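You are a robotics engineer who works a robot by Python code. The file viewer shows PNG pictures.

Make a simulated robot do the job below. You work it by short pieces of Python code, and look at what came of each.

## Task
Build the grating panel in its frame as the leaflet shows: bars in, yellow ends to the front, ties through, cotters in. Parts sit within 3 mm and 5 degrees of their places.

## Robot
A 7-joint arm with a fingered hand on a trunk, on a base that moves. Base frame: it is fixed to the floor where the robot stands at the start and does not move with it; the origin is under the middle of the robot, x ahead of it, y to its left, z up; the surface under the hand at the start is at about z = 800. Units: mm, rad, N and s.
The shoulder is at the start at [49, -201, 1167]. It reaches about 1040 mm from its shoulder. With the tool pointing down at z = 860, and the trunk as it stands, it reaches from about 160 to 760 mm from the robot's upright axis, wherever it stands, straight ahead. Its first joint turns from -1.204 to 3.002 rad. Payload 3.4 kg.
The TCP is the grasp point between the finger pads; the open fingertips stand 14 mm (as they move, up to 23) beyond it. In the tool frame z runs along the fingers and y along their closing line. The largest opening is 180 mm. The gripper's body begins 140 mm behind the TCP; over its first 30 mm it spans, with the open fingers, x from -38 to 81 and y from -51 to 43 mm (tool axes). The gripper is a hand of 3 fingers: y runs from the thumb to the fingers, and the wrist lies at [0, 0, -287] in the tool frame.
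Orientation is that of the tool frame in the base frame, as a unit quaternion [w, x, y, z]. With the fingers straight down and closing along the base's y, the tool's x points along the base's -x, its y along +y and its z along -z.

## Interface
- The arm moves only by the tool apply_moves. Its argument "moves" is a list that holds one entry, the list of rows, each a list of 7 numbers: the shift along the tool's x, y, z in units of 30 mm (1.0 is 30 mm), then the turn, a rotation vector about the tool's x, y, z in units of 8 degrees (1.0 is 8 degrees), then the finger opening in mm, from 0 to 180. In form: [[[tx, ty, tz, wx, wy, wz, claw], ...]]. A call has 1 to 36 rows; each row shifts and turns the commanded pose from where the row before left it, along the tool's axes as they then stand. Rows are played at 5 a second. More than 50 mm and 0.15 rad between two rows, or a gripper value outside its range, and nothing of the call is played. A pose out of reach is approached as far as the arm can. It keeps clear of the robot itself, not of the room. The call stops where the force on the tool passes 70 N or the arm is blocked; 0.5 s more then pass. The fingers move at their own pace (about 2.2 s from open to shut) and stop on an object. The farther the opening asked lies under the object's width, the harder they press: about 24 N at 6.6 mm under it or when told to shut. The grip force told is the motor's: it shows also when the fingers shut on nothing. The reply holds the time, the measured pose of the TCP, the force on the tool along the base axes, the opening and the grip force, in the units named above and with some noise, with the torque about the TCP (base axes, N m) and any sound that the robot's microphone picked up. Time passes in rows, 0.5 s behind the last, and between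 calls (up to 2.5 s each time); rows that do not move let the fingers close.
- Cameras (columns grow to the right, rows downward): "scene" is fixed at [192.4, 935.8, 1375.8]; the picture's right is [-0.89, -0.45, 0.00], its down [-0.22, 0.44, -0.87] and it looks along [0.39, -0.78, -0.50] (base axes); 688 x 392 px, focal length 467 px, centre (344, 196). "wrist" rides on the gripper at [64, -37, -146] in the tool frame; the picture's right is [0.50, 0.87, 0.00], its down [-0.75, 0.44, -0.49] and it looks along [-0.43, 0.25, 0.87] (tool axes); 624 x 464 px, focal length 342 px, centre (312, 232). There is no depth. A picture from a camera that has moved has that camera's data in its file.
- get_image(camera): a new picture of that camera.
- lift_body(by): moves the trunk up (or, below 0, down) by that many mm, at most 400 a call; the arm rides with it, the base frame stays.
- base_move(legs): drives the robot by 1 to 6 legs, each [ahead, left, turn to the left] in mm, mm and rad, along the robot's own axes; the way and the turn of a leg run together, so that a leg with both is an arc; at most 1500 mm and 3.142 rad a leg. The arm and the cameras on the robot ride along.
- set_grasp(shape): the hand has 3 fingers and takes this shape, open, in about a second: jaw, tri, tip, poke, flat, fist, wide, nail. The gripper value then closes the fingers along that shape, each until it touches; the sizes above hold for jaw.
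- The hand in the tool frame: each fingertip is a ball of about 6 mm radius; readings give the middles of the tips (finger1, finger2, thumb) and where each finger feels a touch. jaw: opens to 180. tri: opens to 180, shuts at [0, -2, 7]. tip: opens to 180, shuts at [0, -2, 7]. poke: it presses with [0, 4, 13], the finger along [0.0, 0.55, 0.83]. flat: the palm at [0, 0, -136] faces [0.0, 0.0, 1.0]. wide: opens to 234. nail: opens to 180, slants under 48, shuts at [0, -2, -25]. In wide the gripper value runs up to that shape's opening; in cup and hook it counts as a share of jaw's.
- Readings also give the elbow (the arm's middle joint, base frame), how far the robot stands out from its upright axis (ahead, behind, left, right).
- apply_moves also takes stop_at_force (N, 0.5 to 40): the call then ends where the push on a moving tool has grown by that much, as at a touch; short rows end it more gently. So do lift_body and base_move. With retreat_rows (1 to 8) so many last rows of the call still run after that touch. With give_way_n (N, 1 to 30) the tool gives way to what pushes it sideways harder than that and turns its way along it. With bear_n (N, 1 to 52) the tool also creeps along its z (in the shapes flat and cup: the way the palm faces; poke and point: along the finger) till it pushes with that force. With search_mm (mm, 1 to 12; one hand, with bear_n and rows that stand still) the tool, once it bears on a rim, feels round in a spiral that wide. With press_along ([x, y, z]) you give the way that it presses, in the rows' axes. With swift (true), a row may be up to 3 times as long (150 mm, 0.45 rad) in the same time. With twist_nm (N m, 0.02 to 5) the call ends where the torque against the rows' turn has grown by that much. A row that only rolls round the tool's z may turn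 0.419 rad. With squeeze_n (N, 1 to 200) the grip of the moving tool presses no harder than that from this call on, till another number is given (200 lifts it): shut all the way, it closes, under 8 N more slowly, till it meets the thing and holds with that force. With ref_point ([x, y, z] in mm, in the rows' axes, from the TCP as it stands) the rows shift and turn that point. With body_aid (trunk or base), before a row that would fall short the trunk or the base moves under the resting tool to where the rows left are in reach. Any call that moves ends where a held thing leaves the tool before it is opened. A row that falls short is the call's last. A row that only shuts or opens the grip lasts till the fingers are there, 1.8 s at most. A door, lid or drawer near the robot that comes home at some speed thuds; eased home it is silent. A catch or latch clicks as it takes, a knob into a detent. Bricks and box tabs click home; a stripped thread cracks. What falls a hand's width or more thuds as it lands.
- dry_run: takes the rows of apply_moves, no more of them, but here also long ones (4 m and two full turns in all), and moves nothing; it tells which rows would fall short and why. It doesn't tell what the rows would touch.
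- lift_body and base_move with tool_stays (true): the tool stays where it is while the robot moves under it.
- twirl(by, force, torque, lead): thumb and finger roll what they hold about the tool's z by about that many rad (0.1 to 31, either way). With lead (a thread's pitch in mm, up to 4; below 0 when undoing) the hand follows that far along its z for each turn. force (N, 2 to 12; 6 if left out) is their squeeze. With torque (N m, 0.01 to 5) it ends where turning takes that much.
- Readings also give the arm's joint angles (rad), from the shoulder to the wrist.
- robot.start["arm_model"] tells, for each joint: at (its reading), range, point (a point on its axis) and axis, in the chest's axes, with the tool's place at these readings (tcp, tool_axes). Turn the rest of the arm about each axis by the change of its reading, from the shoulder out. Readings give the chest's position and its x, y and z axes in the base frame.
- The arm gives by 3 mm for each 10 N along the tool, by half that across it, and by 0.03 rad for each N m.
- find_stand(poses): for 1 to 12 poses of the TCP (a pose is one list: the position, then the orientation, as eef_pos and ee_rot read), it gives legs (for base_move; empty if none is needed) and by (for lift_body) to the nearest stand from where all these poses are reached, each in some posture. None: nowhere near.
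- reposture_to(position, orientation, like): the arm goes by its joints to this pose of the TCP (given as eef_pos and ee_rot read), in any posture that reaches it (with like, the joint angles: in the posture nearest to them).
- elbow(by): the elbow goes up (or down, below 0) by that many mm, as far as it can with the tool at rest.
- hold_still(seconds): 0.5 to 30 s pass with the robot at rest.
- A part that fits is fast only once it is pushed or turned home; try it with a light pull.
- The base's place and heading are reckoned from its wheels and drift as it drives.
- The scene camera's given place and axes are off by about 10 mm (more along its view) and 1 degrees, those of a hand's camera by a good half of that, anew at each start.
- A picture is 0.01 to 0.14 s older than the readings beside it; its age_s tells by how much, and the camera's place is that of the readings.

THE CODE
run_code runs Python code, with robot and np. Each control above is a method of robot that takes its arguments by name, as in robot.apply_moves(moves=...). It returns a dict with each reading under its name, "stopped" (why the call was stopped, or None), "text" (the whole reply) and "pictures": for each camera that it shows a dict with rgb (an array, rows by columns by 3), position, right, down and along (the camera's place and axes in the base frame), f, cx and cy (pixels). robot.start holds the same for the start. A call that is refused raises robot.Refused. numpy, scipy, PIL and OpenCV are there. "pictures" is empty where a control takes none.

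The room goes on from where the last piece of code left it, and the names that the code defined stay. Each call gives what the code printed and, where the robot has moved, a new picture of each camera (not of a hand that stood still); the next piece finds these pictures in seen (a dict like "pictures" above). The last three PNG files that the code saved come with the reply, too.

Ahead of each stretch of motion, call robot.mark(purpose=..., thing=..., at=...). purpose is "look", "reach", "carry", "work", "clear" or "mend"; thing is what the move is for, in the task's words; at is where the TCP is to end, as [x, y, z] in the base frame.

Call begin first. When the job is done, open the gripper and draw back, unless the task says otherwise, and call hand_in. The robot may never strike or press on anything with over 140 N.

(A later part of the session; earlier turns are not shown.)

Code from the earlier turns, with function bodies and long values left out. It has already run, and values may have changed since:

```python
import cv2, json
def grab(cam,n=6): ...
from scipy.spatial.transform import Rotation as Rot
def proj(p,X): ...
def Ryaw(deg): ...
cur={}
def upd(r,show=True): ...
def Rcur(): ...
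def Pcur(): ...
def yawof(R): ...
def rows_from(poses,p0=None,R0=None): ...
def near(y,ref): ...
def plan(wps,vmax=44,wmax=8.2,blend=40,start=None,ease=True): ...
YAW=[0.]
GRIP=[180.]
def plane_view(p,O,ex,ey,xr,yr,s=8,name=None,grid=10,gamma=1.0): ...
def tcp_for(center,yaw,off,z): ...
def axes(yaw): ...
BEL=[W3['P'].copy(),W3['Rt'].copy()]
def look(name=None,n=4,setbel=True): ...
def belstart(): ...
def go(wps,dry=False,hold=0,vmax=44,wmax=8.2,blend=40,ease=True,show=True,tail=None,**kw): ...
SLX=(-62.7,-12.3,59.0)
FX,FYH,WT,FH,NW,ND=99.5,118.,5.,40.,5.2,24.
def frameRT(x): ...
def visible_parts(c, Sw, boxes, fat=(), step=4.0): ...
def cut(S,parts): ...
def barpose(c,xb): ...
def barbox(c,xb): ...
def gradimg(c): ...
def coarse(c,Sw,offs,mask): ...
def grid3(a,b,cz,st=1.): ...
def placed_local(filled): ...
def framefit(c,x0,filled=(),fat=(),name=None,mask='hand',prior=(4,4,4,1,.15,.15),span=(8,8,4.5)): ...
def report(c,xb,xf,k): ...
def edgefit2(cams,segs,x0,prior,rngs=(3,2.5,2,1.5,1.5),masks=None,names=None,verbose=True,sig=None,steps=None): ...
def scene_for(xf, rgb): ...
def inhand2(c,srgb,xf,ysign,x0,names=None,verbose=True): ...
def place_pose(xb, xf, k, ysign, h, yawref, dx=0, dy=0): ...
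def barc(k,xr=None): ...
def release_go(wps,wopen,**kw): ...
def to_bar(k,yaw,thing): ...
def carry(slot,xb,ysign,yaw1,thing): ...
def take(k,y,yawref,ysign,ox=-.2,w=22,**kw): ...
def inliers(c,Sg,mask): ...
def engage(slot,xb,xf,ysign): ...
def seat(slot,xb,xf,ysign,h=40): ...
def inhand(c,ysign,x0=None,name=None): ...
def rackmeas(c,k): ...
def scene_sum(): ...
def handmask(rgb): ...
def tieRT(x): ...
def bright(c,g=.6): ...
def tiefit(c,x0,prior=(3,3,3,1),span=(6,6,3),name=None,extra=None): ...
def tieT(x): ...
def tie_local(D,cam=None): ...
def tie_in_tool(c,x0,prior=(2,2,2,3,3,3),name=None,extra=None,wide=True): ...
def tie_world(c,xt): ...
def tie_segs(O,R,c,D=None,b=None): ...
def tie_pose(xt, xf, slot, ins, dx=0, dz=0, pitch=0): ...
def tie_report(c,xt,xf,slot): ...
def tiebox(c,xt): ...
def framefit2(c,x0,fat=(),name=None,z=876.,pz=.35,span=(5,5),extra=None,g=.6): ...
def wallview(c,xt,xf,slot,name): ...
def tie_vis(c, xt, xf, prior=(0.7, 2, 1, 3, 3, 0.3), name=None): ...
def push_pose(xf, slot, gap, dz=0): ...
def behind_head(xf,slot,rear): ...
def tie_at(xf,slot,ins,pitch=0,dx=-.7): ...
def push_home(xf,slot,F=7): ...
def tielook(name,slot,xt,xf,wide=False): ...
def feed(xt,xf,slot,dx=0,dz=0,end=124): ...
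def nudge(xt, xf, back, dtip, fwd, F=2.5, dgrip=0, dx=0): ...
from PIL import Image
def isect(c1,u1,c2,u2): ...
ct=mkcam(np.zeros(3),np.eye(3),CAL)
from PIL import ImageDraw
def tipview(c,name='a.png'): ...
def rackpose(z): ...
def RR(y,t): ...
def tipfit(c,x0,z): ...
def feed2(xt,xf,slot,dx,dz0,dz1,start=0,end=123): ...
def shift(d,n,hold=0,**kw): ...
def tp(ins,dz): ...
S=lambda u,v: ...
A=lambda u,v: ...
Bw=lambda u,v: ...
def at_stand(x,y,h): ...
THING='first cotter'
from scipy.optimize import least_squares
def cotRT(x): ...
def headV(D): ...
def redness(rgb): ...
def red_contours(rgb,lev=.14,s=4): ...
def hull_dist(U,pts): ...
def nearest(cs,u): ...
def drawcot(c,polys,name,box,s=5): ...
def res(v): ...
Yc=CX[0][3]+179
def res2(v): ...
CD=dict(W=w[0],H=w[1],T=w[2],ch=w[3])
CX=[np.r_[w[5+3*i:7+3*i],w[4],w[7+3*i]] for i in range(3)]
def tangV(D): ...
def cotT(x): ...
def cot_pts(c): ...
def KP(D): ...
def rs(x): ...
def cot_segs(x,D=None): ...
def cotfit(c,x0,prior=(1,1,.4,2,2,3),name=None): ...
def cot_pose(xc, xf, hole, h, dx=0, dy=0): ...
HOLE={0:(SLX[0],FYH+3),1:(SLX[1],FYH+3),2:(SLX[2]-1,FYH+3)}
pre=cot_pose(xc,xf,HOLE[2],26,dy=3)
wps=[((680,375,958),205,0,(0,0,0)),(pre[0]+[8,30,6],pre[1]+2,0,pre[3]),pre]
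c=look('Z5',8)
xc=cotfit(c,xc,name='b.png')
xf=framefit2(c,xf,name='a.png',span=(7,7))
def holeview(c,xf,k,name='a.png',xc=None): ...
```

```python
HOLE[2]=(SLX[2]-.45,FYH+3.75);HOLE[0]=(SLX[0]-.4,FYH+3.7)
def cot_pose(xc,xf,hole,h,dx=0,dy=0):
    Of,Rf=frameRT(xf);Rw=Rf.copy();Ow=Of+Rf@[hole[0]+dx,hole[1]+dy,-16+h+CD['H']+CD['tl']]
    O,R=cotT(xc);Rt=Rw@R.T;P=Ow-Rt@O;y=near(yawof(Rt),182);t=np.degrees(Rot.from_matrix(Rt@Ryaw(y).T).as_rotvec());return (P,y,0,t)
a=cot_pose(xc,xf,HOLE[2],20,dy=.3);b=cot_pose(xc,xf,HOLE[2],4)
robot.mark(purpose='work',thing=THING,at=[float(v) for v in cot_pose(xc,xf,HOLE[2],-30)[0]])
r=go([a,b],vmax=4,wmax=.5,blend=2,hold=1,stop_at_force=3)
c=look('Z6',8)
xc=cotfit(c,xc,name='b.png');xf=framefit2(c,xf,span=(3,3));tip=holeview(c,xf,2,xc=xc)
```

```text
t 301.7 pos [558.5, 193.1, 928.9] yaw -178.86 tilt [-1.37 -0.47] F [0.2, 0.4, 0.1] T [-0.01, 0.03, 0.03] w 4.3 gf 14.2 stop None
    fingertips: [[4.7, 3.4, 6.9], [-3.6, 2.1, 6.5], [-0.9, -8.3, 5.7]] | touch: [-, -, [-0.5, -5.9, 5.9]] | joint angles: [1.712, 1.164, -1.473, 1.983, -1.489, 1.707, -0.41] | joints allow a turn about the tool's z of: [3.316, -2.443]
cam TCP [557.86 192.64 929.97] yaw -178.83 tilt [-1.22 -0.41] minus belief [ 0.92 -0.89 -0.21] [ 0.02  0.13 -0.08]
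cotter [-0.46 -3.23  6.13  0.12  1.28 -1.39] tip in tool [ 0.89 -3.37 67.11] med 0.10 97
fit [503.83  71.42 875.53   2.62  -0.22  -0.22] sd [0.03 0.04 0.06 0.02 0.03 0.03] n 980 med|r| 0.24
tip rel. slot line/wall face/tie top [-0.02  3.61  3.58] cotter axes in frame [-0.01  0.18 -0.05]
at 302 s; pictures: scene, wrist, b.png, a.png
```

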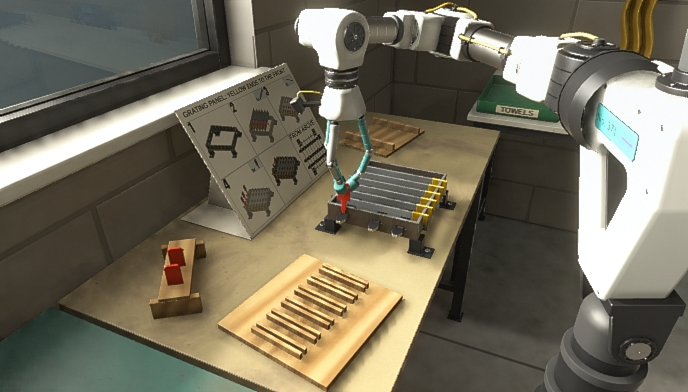

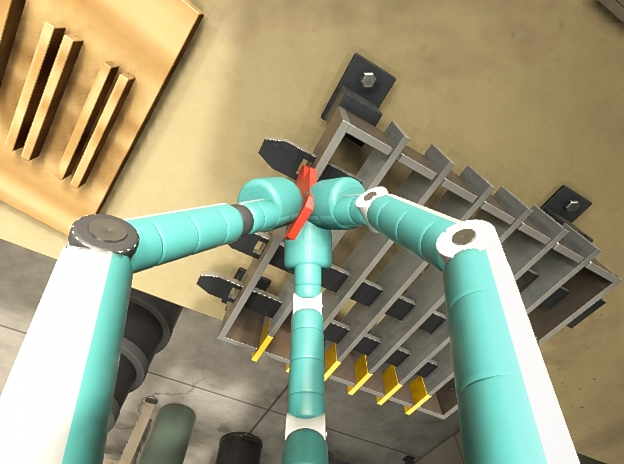

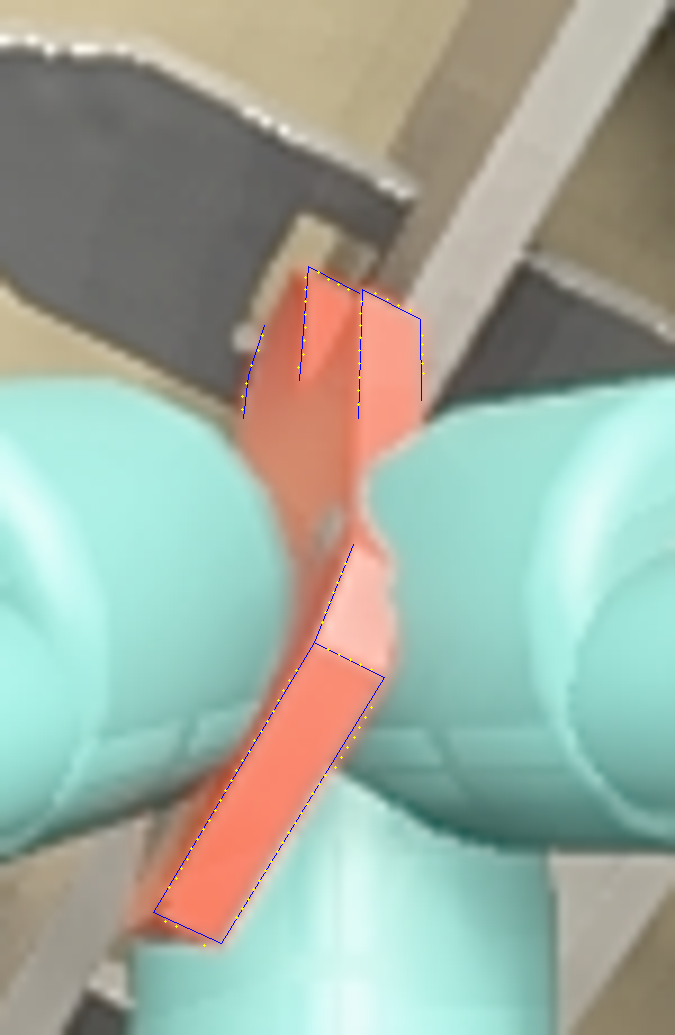

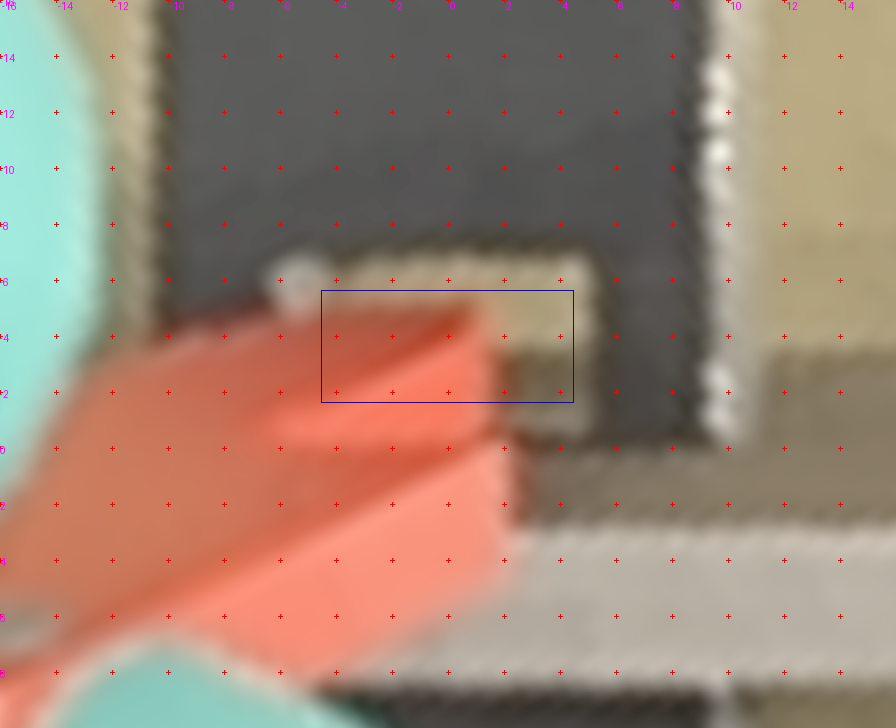

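```python
def cot_insert(xc,xf,k,F=4):
    a=cot_pose(xc,xf,HOLE[k],1);b=cot_pose(xc,xf,HOLE[k],-4);m=cot_pose(xc,xf,HOLE[k],-27);e=cot_pose(xc,xf,HOLE[k],-34)
    p1,_=plan([a,b],vmax=2.6,wmax=.5,blend=.5,start=belstart(),ease=False);p2,_=plan([m],vmax=4.7,start=np.r_[b[0],b[1],0,b[3]],ease=False);p3,en=plan([e],vmax=1.8,start=np.r_[m[0],m[1],0,m[3]],ease=False)
    P=p1+p2+p3;z0=BEL[0][2]
    r=upd(robot.apply_moves(moves=[rows_from(P,BEL[0],BEL[1])],stop_at_force=F));YAW[0]=en[3]
    BEL[0],BEL[1]=(Pcur(),Rcur()) if r['stopped'] else (P[-1][0].copy(),P[-1][1].copy());print('went down',z0-Pcur()[2],len(P));return r
r=cot_insert(xc,xf,2)
c=look('Z7',8)
xc=cotfit(c,xc,name='b.png');xf=framefit2(c,xf,span=(3,3));tip=holeview(c,xf,2,xc=xc)
s=grab('scene',8);Image.fromarray((255*(s['rgb'][175:265,310:430]/255.)**.7).astype(np.uint8)).resize((1200,900),Image.BICUBIC).save('c.png')
```

```text
t 304.7 pos [555.1, 193.5, 894.3] yaw -178.97 tilt [-1.14 -0.24] F [1.7, 0.9, 1.8] T [0.01, -0.03, 0.02] w 4.4 gf 13.9 stop stopped in row 12: the force on the tool changed by as much as was asked; the commanded pose now lies on the row's line, as far along as the tool got
    fingertips: [[4.7, 3.4, 6.9], [-3.6, 2.1, 6.5], [-0.9, -8.3, 5.7]] | touch: [-, -, [-0.3, -4.4, 6.3]] | joint angles: [1.651, 1.173, -1.492, 1.997, -1.541, 1.648, -0.412] | joints allow a turn about the tool's z of: [3.316, -2.443] | stopped in row 12: the force on the tool changed by as much as was asked; the commanded pose now lies on the row's line, as far along as the tool got
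went down 35.66617001166287 12
cam TCP [556.61 192.32 896.01] yaw -178.87 tilt [-1.15 -0.6 ] minus belief [ 1.51 -1.18  1.71] [-0.35  0.01  0.11]
cotter [-0.43 -3.2   5.86  0.54  1.58 -1.45] tip in tool [ 1.25 -3.79 66.83] med 0.10 80
fit [503.8   71.67 876.48   2.62  -0.4   -0.28] sd [0.03 0.03 0.04 0.02 0.02 0.02] n 1072 med|r| 0.27
tip rel. slot line/wall face/tie top [ -0.98   3.57 -30.74] cotter axes in frame [ 0.39 -0.14 -0.03]
at 305 s; pictures: scene, wrist, b.png, a.png, c.png
```

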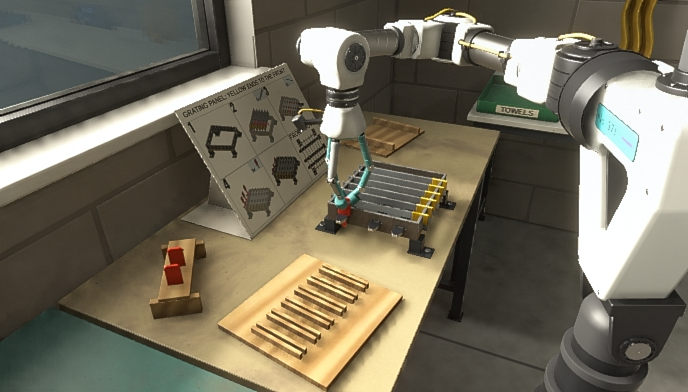

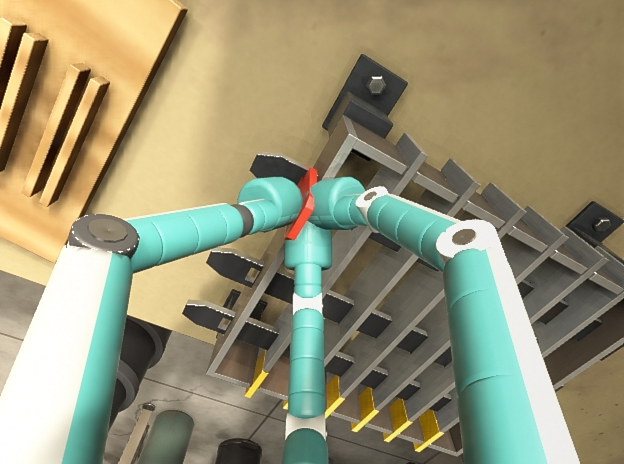

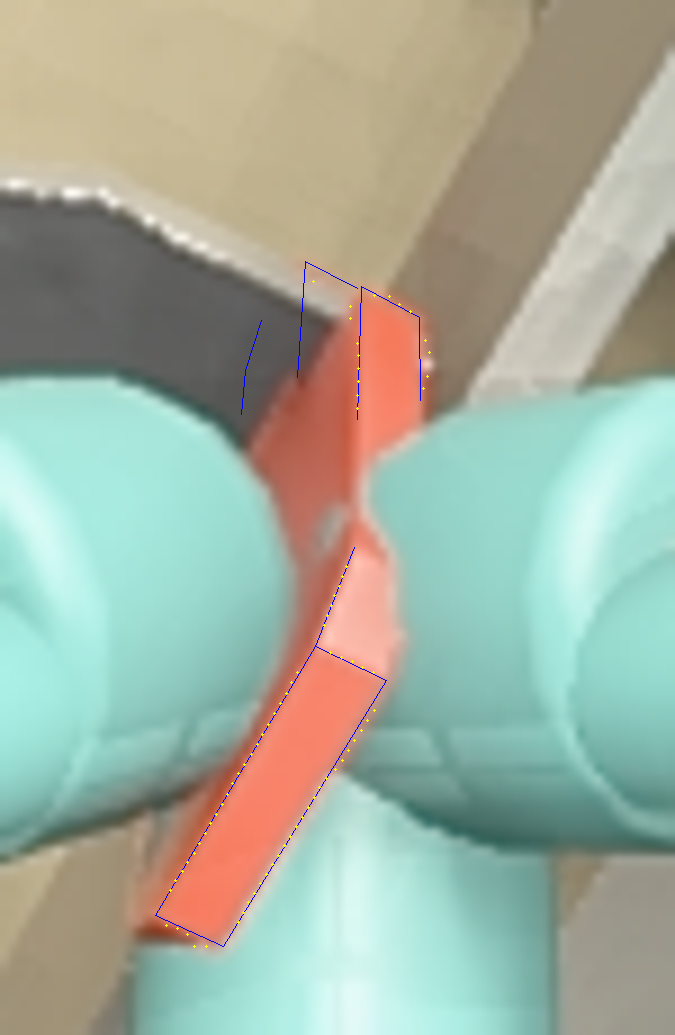

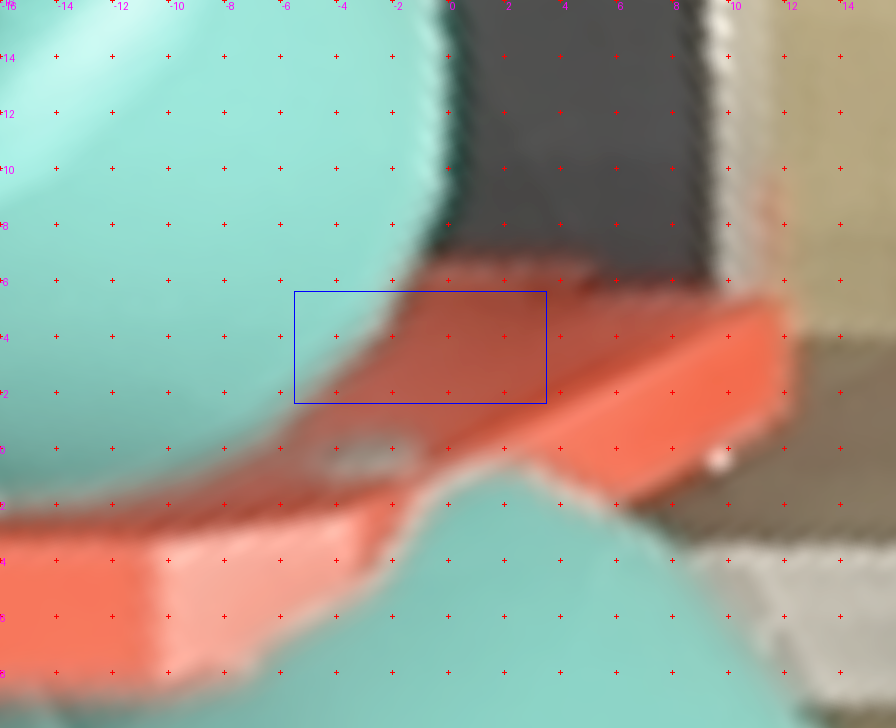

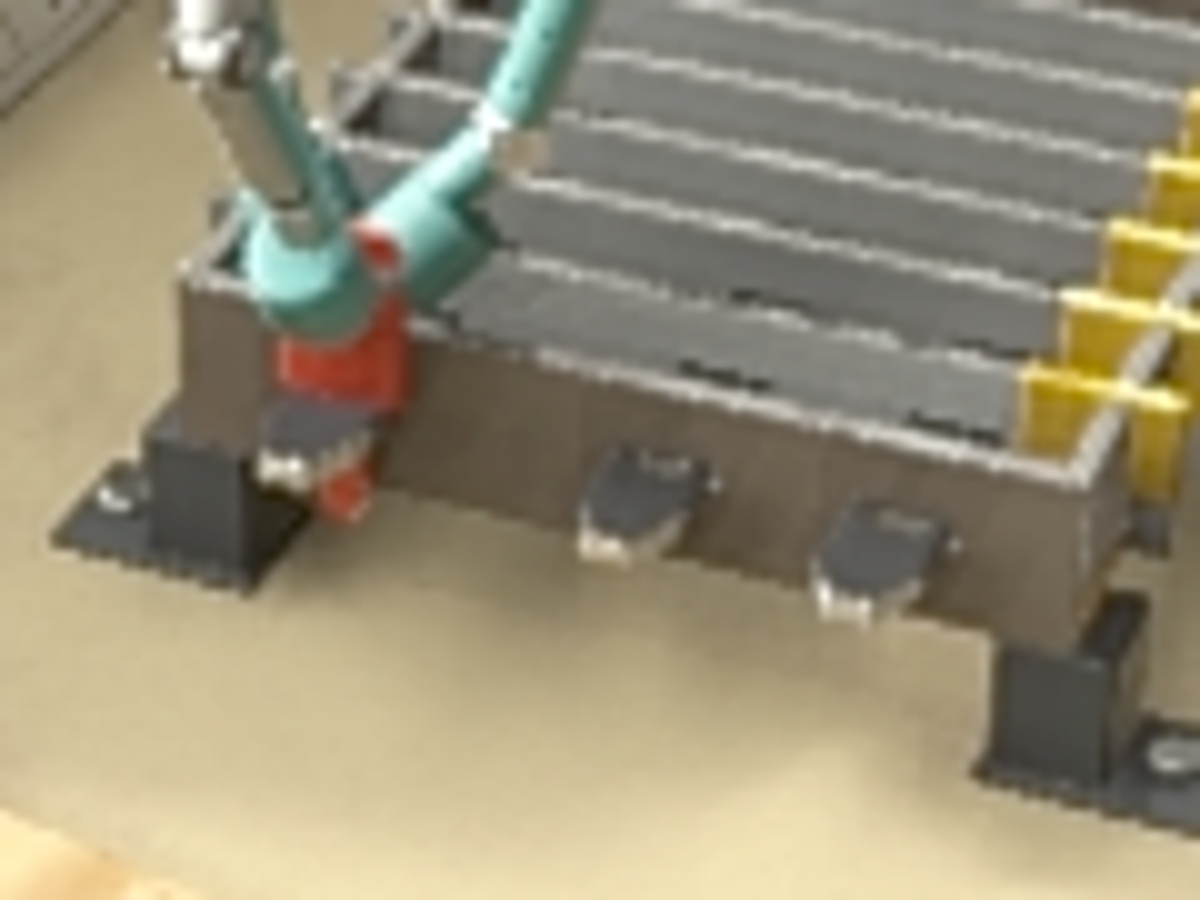

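```python
POSE_XF=xf.copy()
def to_cotter(i):
    global Yc
    Yc=CX[i][3]+180;P=tcp_for(CX[i][:3],Yc,(-.8,-3),879.8);st=belstart();p=BEL[0].copy()
    robot.mark(purpose='clear',thing=PREV,at=[float(v) for v in p+[0,0,25]])
    w1=(p+[0,0,26],st[3],22,st[5:])
    wps=[(p+[0,0,40],st[3],22,st[5:]),((p[0]*.45+P[0]*.55-22,p[1]*.45+P[1]*.55+12,940),(st[3]+Yc)/2,22,(0,0,0)),(P+[0,0,42],Yc,22,(0,0,0)),(P+[0,0,22],Yc,22,(0,0,0))]
    p1,_=plan(wps,34,8.2,18,start=np.r_[st[:4],22,st[5:]])
    p2=[(P+[0,0,z],Ryaw(Yc),w) for z,w in ((15,21),(8,20),(3,20),(0,20),(0,20))]
    rows=[[0,0,0,0,0,0,22]]+rows_from(p1+p2,BEL[0],BEL[1]);d=robot.dry_run(moves=[rows])['text'];print(len(rows),d)
    if 'every row' not in d: return
    robot.mark(purpose='reach',thing=THING,at=[float(v) for v in P])
    r=upd(robot.apply_moves(moves=[rows]));YAW[0]=Yc;GRIP[0]=20
    BEL[0],BEL[1]=(Pcur(),Rcur()) if r['stopped'] else (P.copy(),Ryaw(Yc))
    return r
def straddle_fit(c,i):
    q=nearest(red_contours(c['rgb']),proj(c,CX[i][:3]-[0,0,20]))[::2]
    def rs(v):
        O,R=cotRT(v);return np.r_[hull_dist(proj(c,O+headV(CD)@R.T),q),(v[2]-CX[i][2])/.3]
    v=least_squares(rs,CX[i],loss='soft_l1',f_scale=.4).x;t=c['Rt'].T@(v[:3]-c['P']);print(v,'top in tool',t)
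    O,R=cotRT(v);drawcot(c,[O+headV(CD)@R.T],'a.png',(230,130,380,270),6);return t
PREV='first cotter';THING='second cotter'
r=to_cotter(1)
c=look('Z8',8);t=straddle_fit(c,1)
s=grab('scene',8);Image.fromarray((255*(s['rgb'][175:265,310:430]/255.)**.7).astype(np.uint8)).resize((1200,900),Image.BICUBIC).save('c.png')
```

```text
20 every row is in reach
fingertips at the last pose, as now bent (base frame): [[765.0, 465.0, 873.0], [759.0, 460.0, 874.0], [755.0, 471.0, 874.0]]
t 309.8 pos [759.8, 463.7, 880.2] yaw -142.19 tilt [0.22 0.07] F [-0.7, 0.1, 0.6] T [0.03, -0.01, 0.02] w 20.0 gf 0.1 stop None
    fingertips: [[14.0, 8.4, 7.6], [-14.0, 7.4, 7.0], [-0.2, -16.0, 7.1]] | joint angles: [1.66, 0.297, -1.511, 0.812, -1.625, 1.599, -1.361] | joints allow a turn about the tool's z of: [4.363, -1.571]
cam TCP [760.16 464.65 880.88] yaw -142.36 tilt [ 0.24 -0.08] minus belief [0.31 0.91 1.08] [-0.08 -0.24 -0.16]
[757.72 464.79 882.65  39.58] top in tool [-1.84 -1.59 -1.78]
at 310 s; pictures: scene, wrist, a.png, c.png
```

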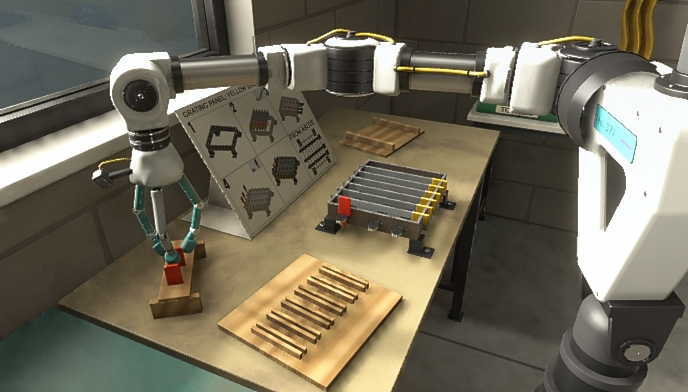

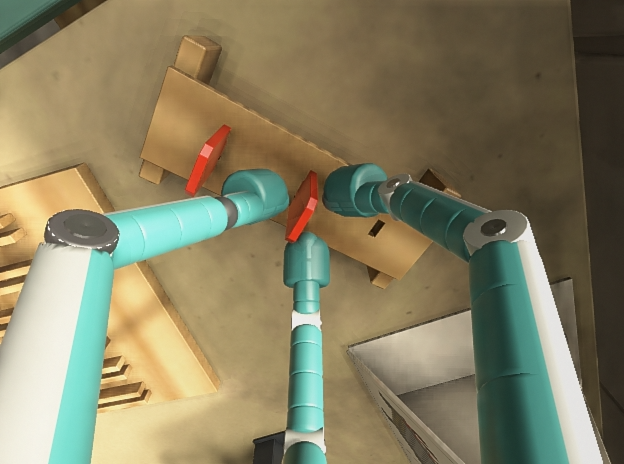

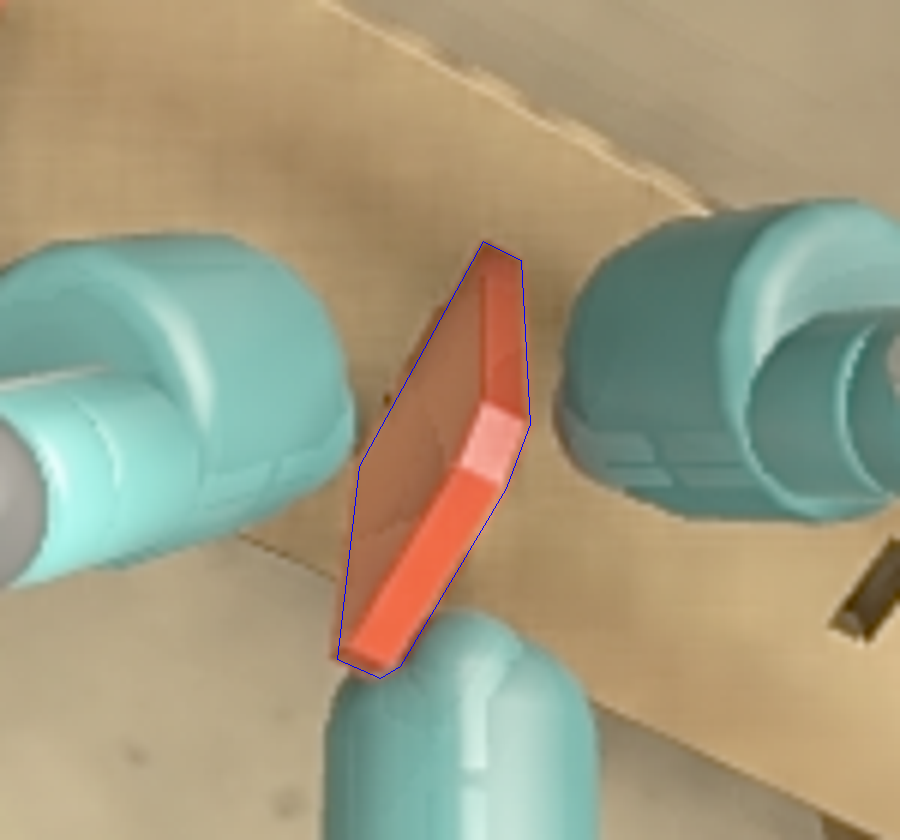

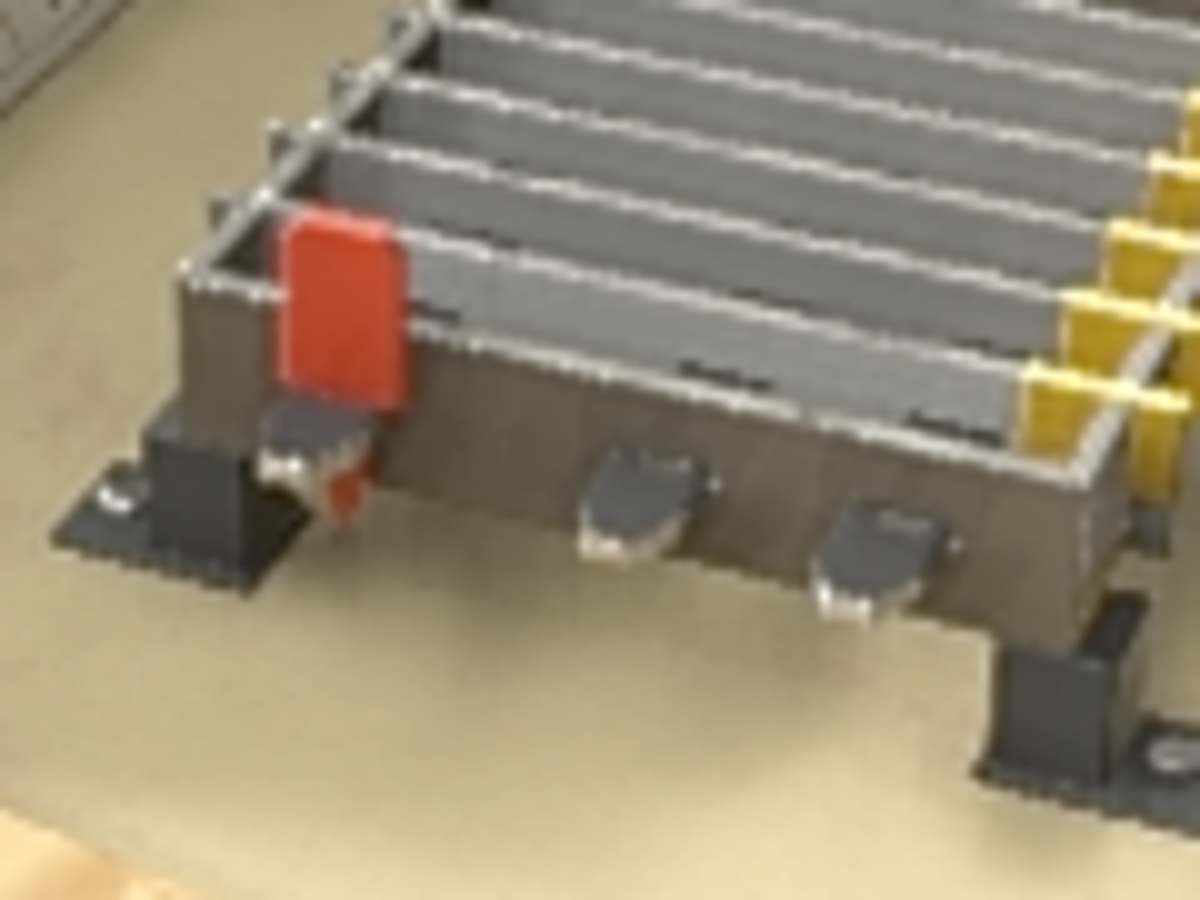

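```python
XF2=np.array([503.7,71.7,875.8,2.6,0,0]);HOLE[1]=(SLX[1]-.3,FYH+3.7)
def take_and_carry(t,k,dyaw=0):
    P=BEL[0]+BEL[1]@(t-[-.5,-3,-3]);y=near(yawof(BEL[1]),218)+dyaw
    r=go([(P,y,20,(0,0,0))],vmax=3,ease=False,tail=[[0,0,0,0,0,0,0]]*4,squeeze_n=14)
    if r['stopped'] or not 2<cur['gripper_width']<7: print('check grip');return
    pre=cot_pose(np.array([-.5,-3.1,6.6,0,0,0]),XF2,HOLE[k],27,dy=.6)
    robot.mark(purpose='carry',thing=THING,at=[float(v) for v in pre[0]-[0,0,57]])
    p=BEL[0].copy();up1=[(p+[0,0,z],BEL[1],0) for z in (2,7,15,24,33,42)]
    wps=[(p+[0,0,66],y,0,(0,0,0)),((p[0]*.5+pre[0][0]*.5-12,p[1]*.5+pre[0][1]*.5+22,962),(y+pre[1])/2,0,(0,0,0)),(pre[0]+[8,28,5],pre[1]+2,0,pre[3]),pre]
    p2,en=plan(wps,32,8.2,22,start=np.r_[p+[0,0,42],y,0,0,0,0])
    PP=up1+p2+[p2[-1]];rows=rows_from(PP,BEL[0],BEL[1]);d=robot.dry_run(moves=[rows])['text'];print(len(rows),d)
    if 'every row' not in d: return
    r=upd(robot.apply_moves(moves=[rows]));YAW[0]=en[3];GRIP[0]=0
    BEL[0],BEL[1]=(Pcur(),Rcur()) if r['stopped'] else (PP[-1][0].copy(),PP[-1][1].copy());return r
r=take_and_carry(t,1,dyaw=.8)
c=look('Z9',8)
xc=cotfit(c,np.array([-.5,-3.1,6.6,0,1,-1]),name='b.png');xf=framefit2(c,XF2,span=(5,5));tip=holeview(c,xf,1,xc=xc)
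```

```text
t 311.4 pos [759.0, 462.6, 878.6] yaw -141.35 tilt [ 0.15 -0.07] F [0.9, -0.2, -0.1] T [0.0, 0.01, 0.0] w 3.1 gf 14.1 stop None
    mean force: [0.08, -0.15, 0.05] | fingertips: [[4.0, 3.3, 6.7], [-3.9, 2.7, 6.6], [0.1, -8.4, 5.6]] | touch: [-, -, [-0.5, -5.5, 5.7]] | joint angles: [1.658, 0.302, -1.511, 0.815, -1.625, 1.597, -1.379] | joints allow a turn about the tool's z of: [4.363, -1.571]
22 every row is in reach
fingertips at the last pose, as now bent (base frame): [[491.0, 187.0, 946.0], [483.0, 186.0, 946.0], [487.0, 198.0, 947.0]]
t 316.8 pos [487.9, 189.7, 952.8] yaw -177.14 tilt [-0.01  0.23] F [0.3, 0.2, -0.4] T [-0.01, -0.03, 0.0] w 3.1 gf 13.7 stop None
    fingertips: [[4.0, 3.3, 6.7], [-3.9, 2.7, 6.6], [0.1, -8.4, 5.6]] | touch: [-, -, [0.5, -5.3, 6.4]] | joint angles: [1.733, 1.225, -1.41, 2.203, -1.426, 1.735, -0.278] | joints allow a turn about the tool's z of: [3.316, -2.618]
cam TCP [487.81 189.67 952.58] yaw -177.06 tilt [-0.07  0.28] minus belief [ 1.6  -0.56 -1.82] [0.28 0.07 0.34]
cotter [-1.15 -3.05  6.15  0.72 -0.74  0.23] tip in tool [-1.94 -3.81 67.14] med 0.20 97
fit [504.26  73.68 875.29   2.52  -0.35  -0.11] sd [0.02 0.03 0.05 0.02 0.03 0.03] n 1206 med|r| 0.24
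tip rel. slot line/wall face/tie top [-1.06  2.66 26.93] cotter axes in frame [1.35 0.89 0.2 ]
at 317 s; pictures: scene, wrist, b.png, a.png
```

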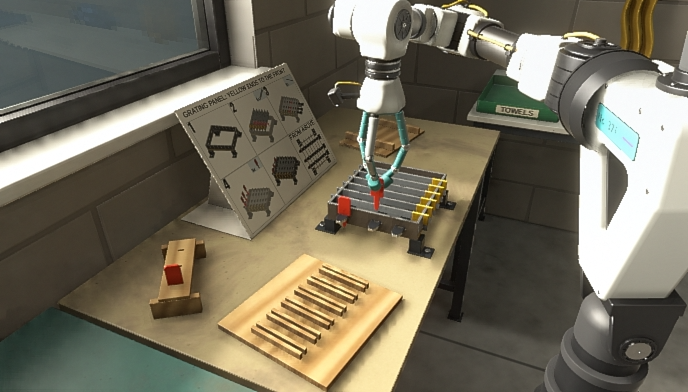

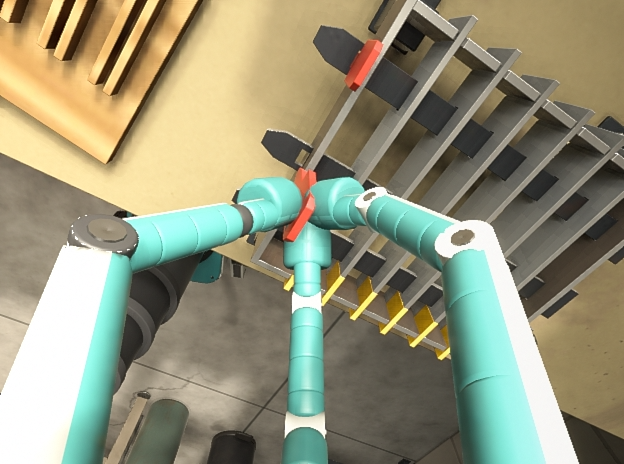

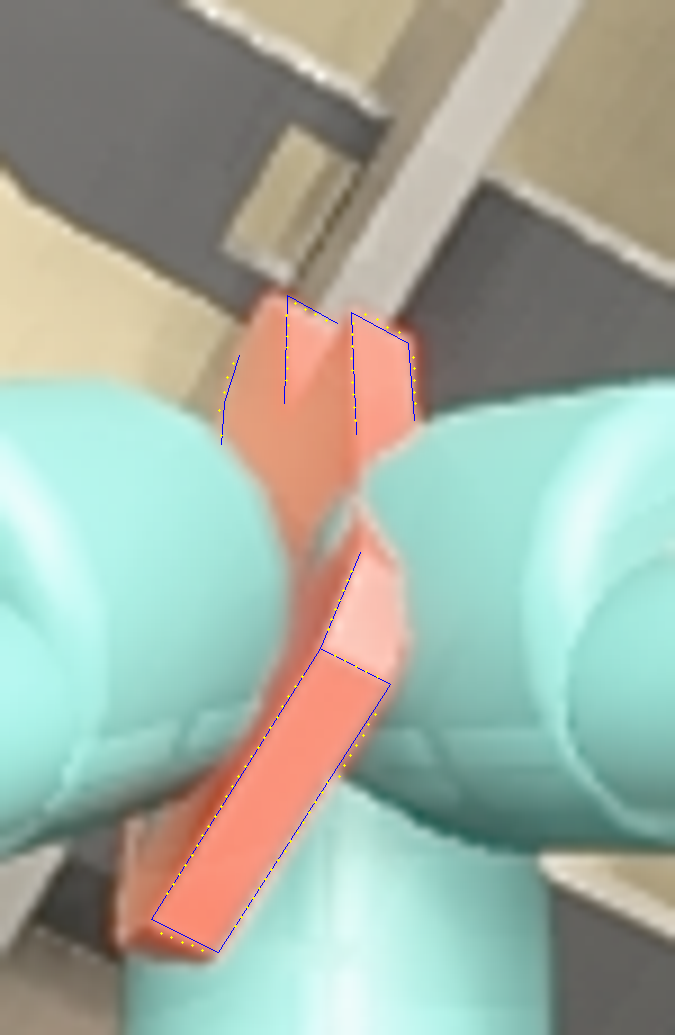

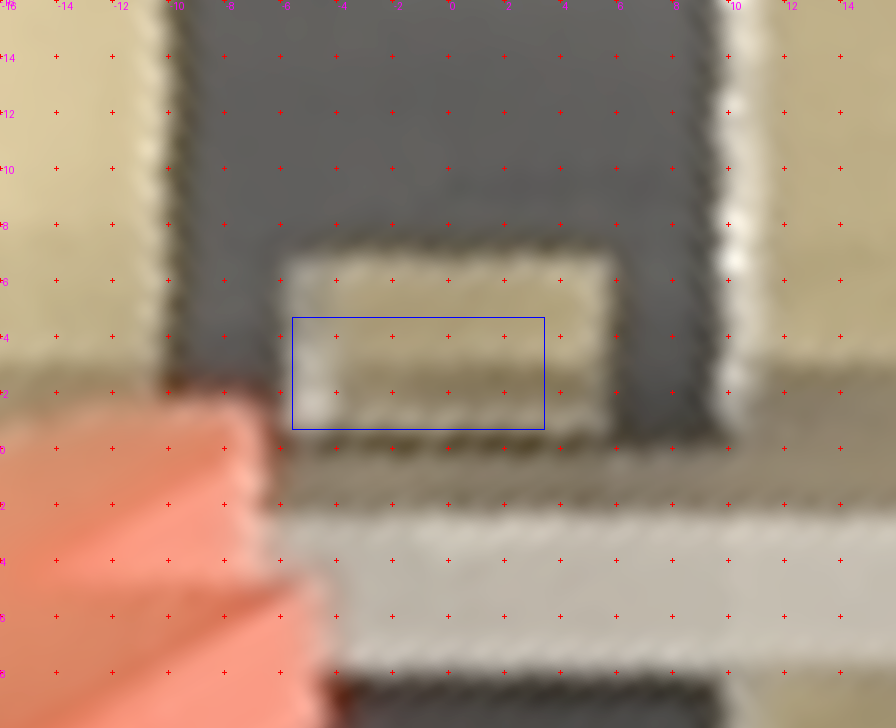

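```python
HOLE[1]=(SLX[1]+0,FYH+3.75)
a=cot_pose(xc,xf,HOLE[1],20,dy=.4);b=cot_pose(xc,xf,HOLE[1],4)
robot.mark(purpose='work',thing=THING,at=[float(v) for v in cot_pose(xc,xf,HOLE[1],-30)[0]])
r=go([a,b],vmax=4.4,wmax=.8,blend=2,hold=1,stop_at_force=3)
c=look('ZA',8)
xc=cotfit(c,xc,name='b.png');xf=framefit2(c,xf,span=(3,3));tip=holeview(c,xf,1,xc=xc)
```

```text
t 318.9 pos [487.3, 191.8, 930.5] yaw -177.47 tilt [ 0.49 -1.25] F [0.1, -0.4, -0.5] T [-0.01, 0.03, 0.02] w 3.1 gf 14.0 stop None
    fingertips: [[4.0, 3.3, 6.7], [-3.9, 2.7, 6.6], [0.1, -8.4, 5.6]] | touch: [-, -, [0.2, -5.1, 6.0]] | joint angles: [1.698, 1.203, -1.435, 2.218, -1.484, 1.717, -0.239] | joints allow a turn about the tool's z of: [3.142, -2.618]
cam TCP [487.06 191.41 930.11] yaw -177.49 tilt [ 0.5  -1.18] minus belief [-0.68 -0.79  0.36] [-0.15  0.37 -0.24]
cotter [-1.03 -3.15  5.77  0.84 -0.82  0.29] tip in tool [-1.9  -4.04 66.76] med 0.11 97
fit [504.36  72.28 875.58   2.54  -0.32  -0.05] sd [0.02 0.03 0.04 0.02 0.02 0.03] n 1185 med|r| 0.25
tip rel. slot line/wall face/tie top [-1.08  4.48  4.39] cotter axes in frame [-0.04  0.41 -0.33]
at 319 s; pictures: scene, wrist, b.png, a.png
```

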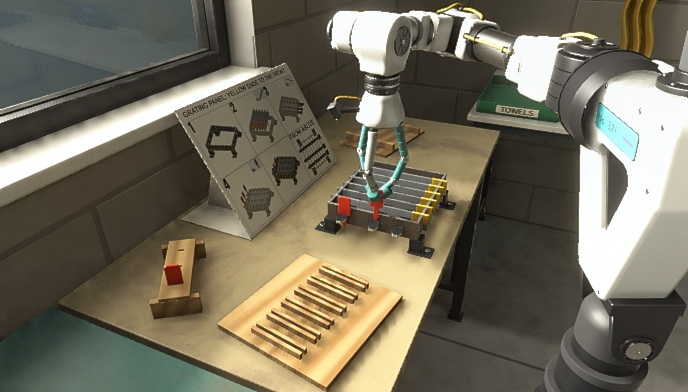

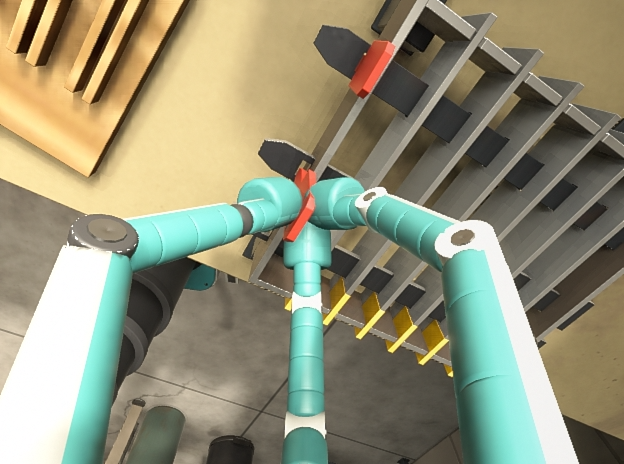

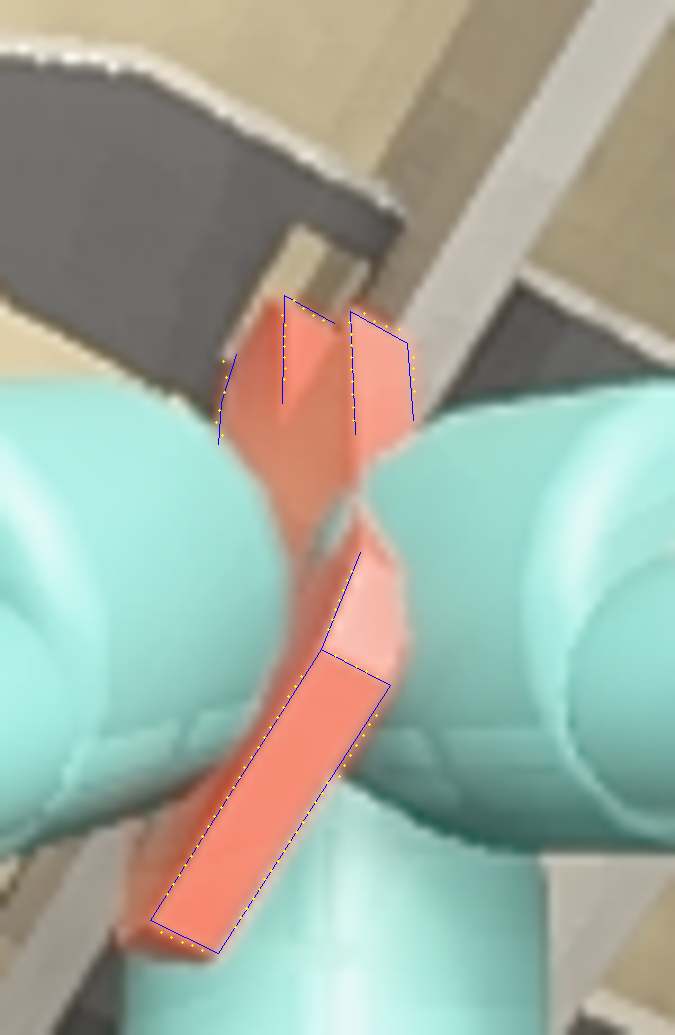

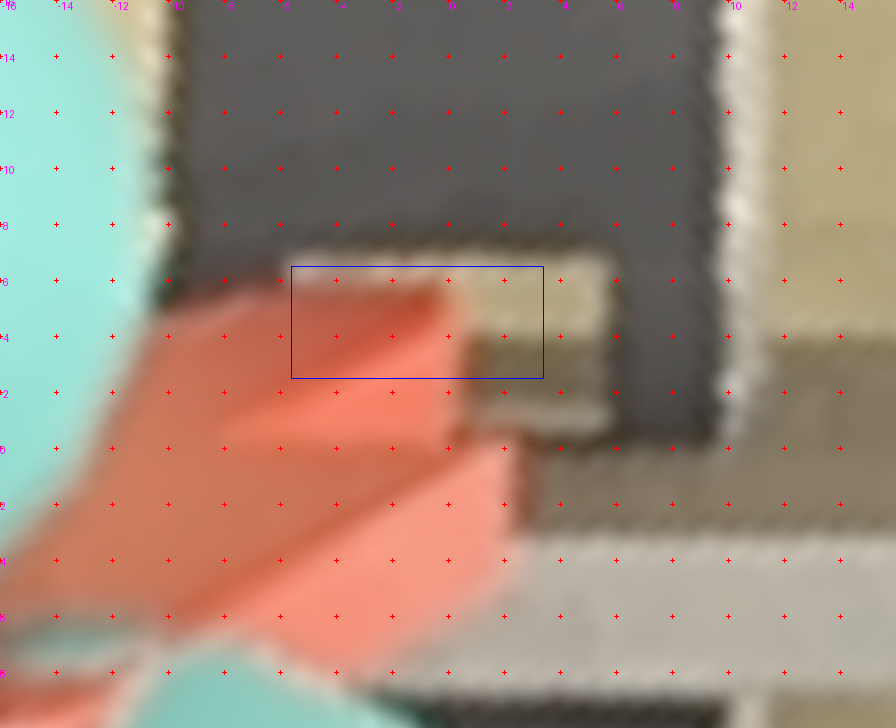

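```python
r=cot_insert(xc,xf,1)
c=look('ZB',8)
xc=cotfit(c,xc,name='b.png');xf=framefit2(c,xf,span=(3,3));tip=holeview(c,xf,1,xc=xc)
s=grab('scene',8);Image.fromarray((255*(s['rgb'][175:265,310:430]/255.)**.7).astype(np.uint8)).resize((1200,900),Image.BICUBIC).save('c.png')
```

```text
t 322.3 pos [486.9, 191.1, 893.9] yaw -177.01 tilt [ 1.18 -1.34] F [-0.2, 0.8, 2.2] T [0.02, -0.02, 0.01] w 3.6 gf 14.3 stop stopped in row 13: the force on the tool changed by as much as was asked; the commanded pose now lies on the row's line, as far along as the tool got
    fingertips: [[3.2, 2.6, 6.7], [-3.9, 2.7, 6.6], [0.1, -8.4, 5.6]] | touch: [-, -, [0.1, -5.2, 6.5]] | joint angles: [1.63, 1.213, -1.463, 2.236, -1.567, 1.658, -0.248] | joints allow a turn about the tool's z of: [3.142, -2.618] | stopped in row 13: the force on the tool changed by as much as was asked; the commanded pose now lies on the row's line, as far along as the tool got
went down 36.21312023374037 13
cam TCP [489.04 190.75 895.96] yaw -176.99 tilt [ 1.22 -1.43] minus belief [ 2.14 -0.35  2.06] [-0.08 -0.04  0.02]
cotter [-1.13 -3.04  5.42  0.96 -1.5   0.27] tip in tool [-2.72 -4.07 66.39] med 0.11 85
fit [505.6   72.57 877.71   2.5   -0.37  -0.09] sd [0.02 0.03 0.03 0.02 0.02 0.03] n 1228 med|r| 0.25
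tip rel. slot line/wall face/tie top [ -0.58   3.43 -31.45] cotter axes in frame [-0.15  0.43  0.22]
at 322 s; pictures: scene, wrist, b.png, a.png, c.png
```

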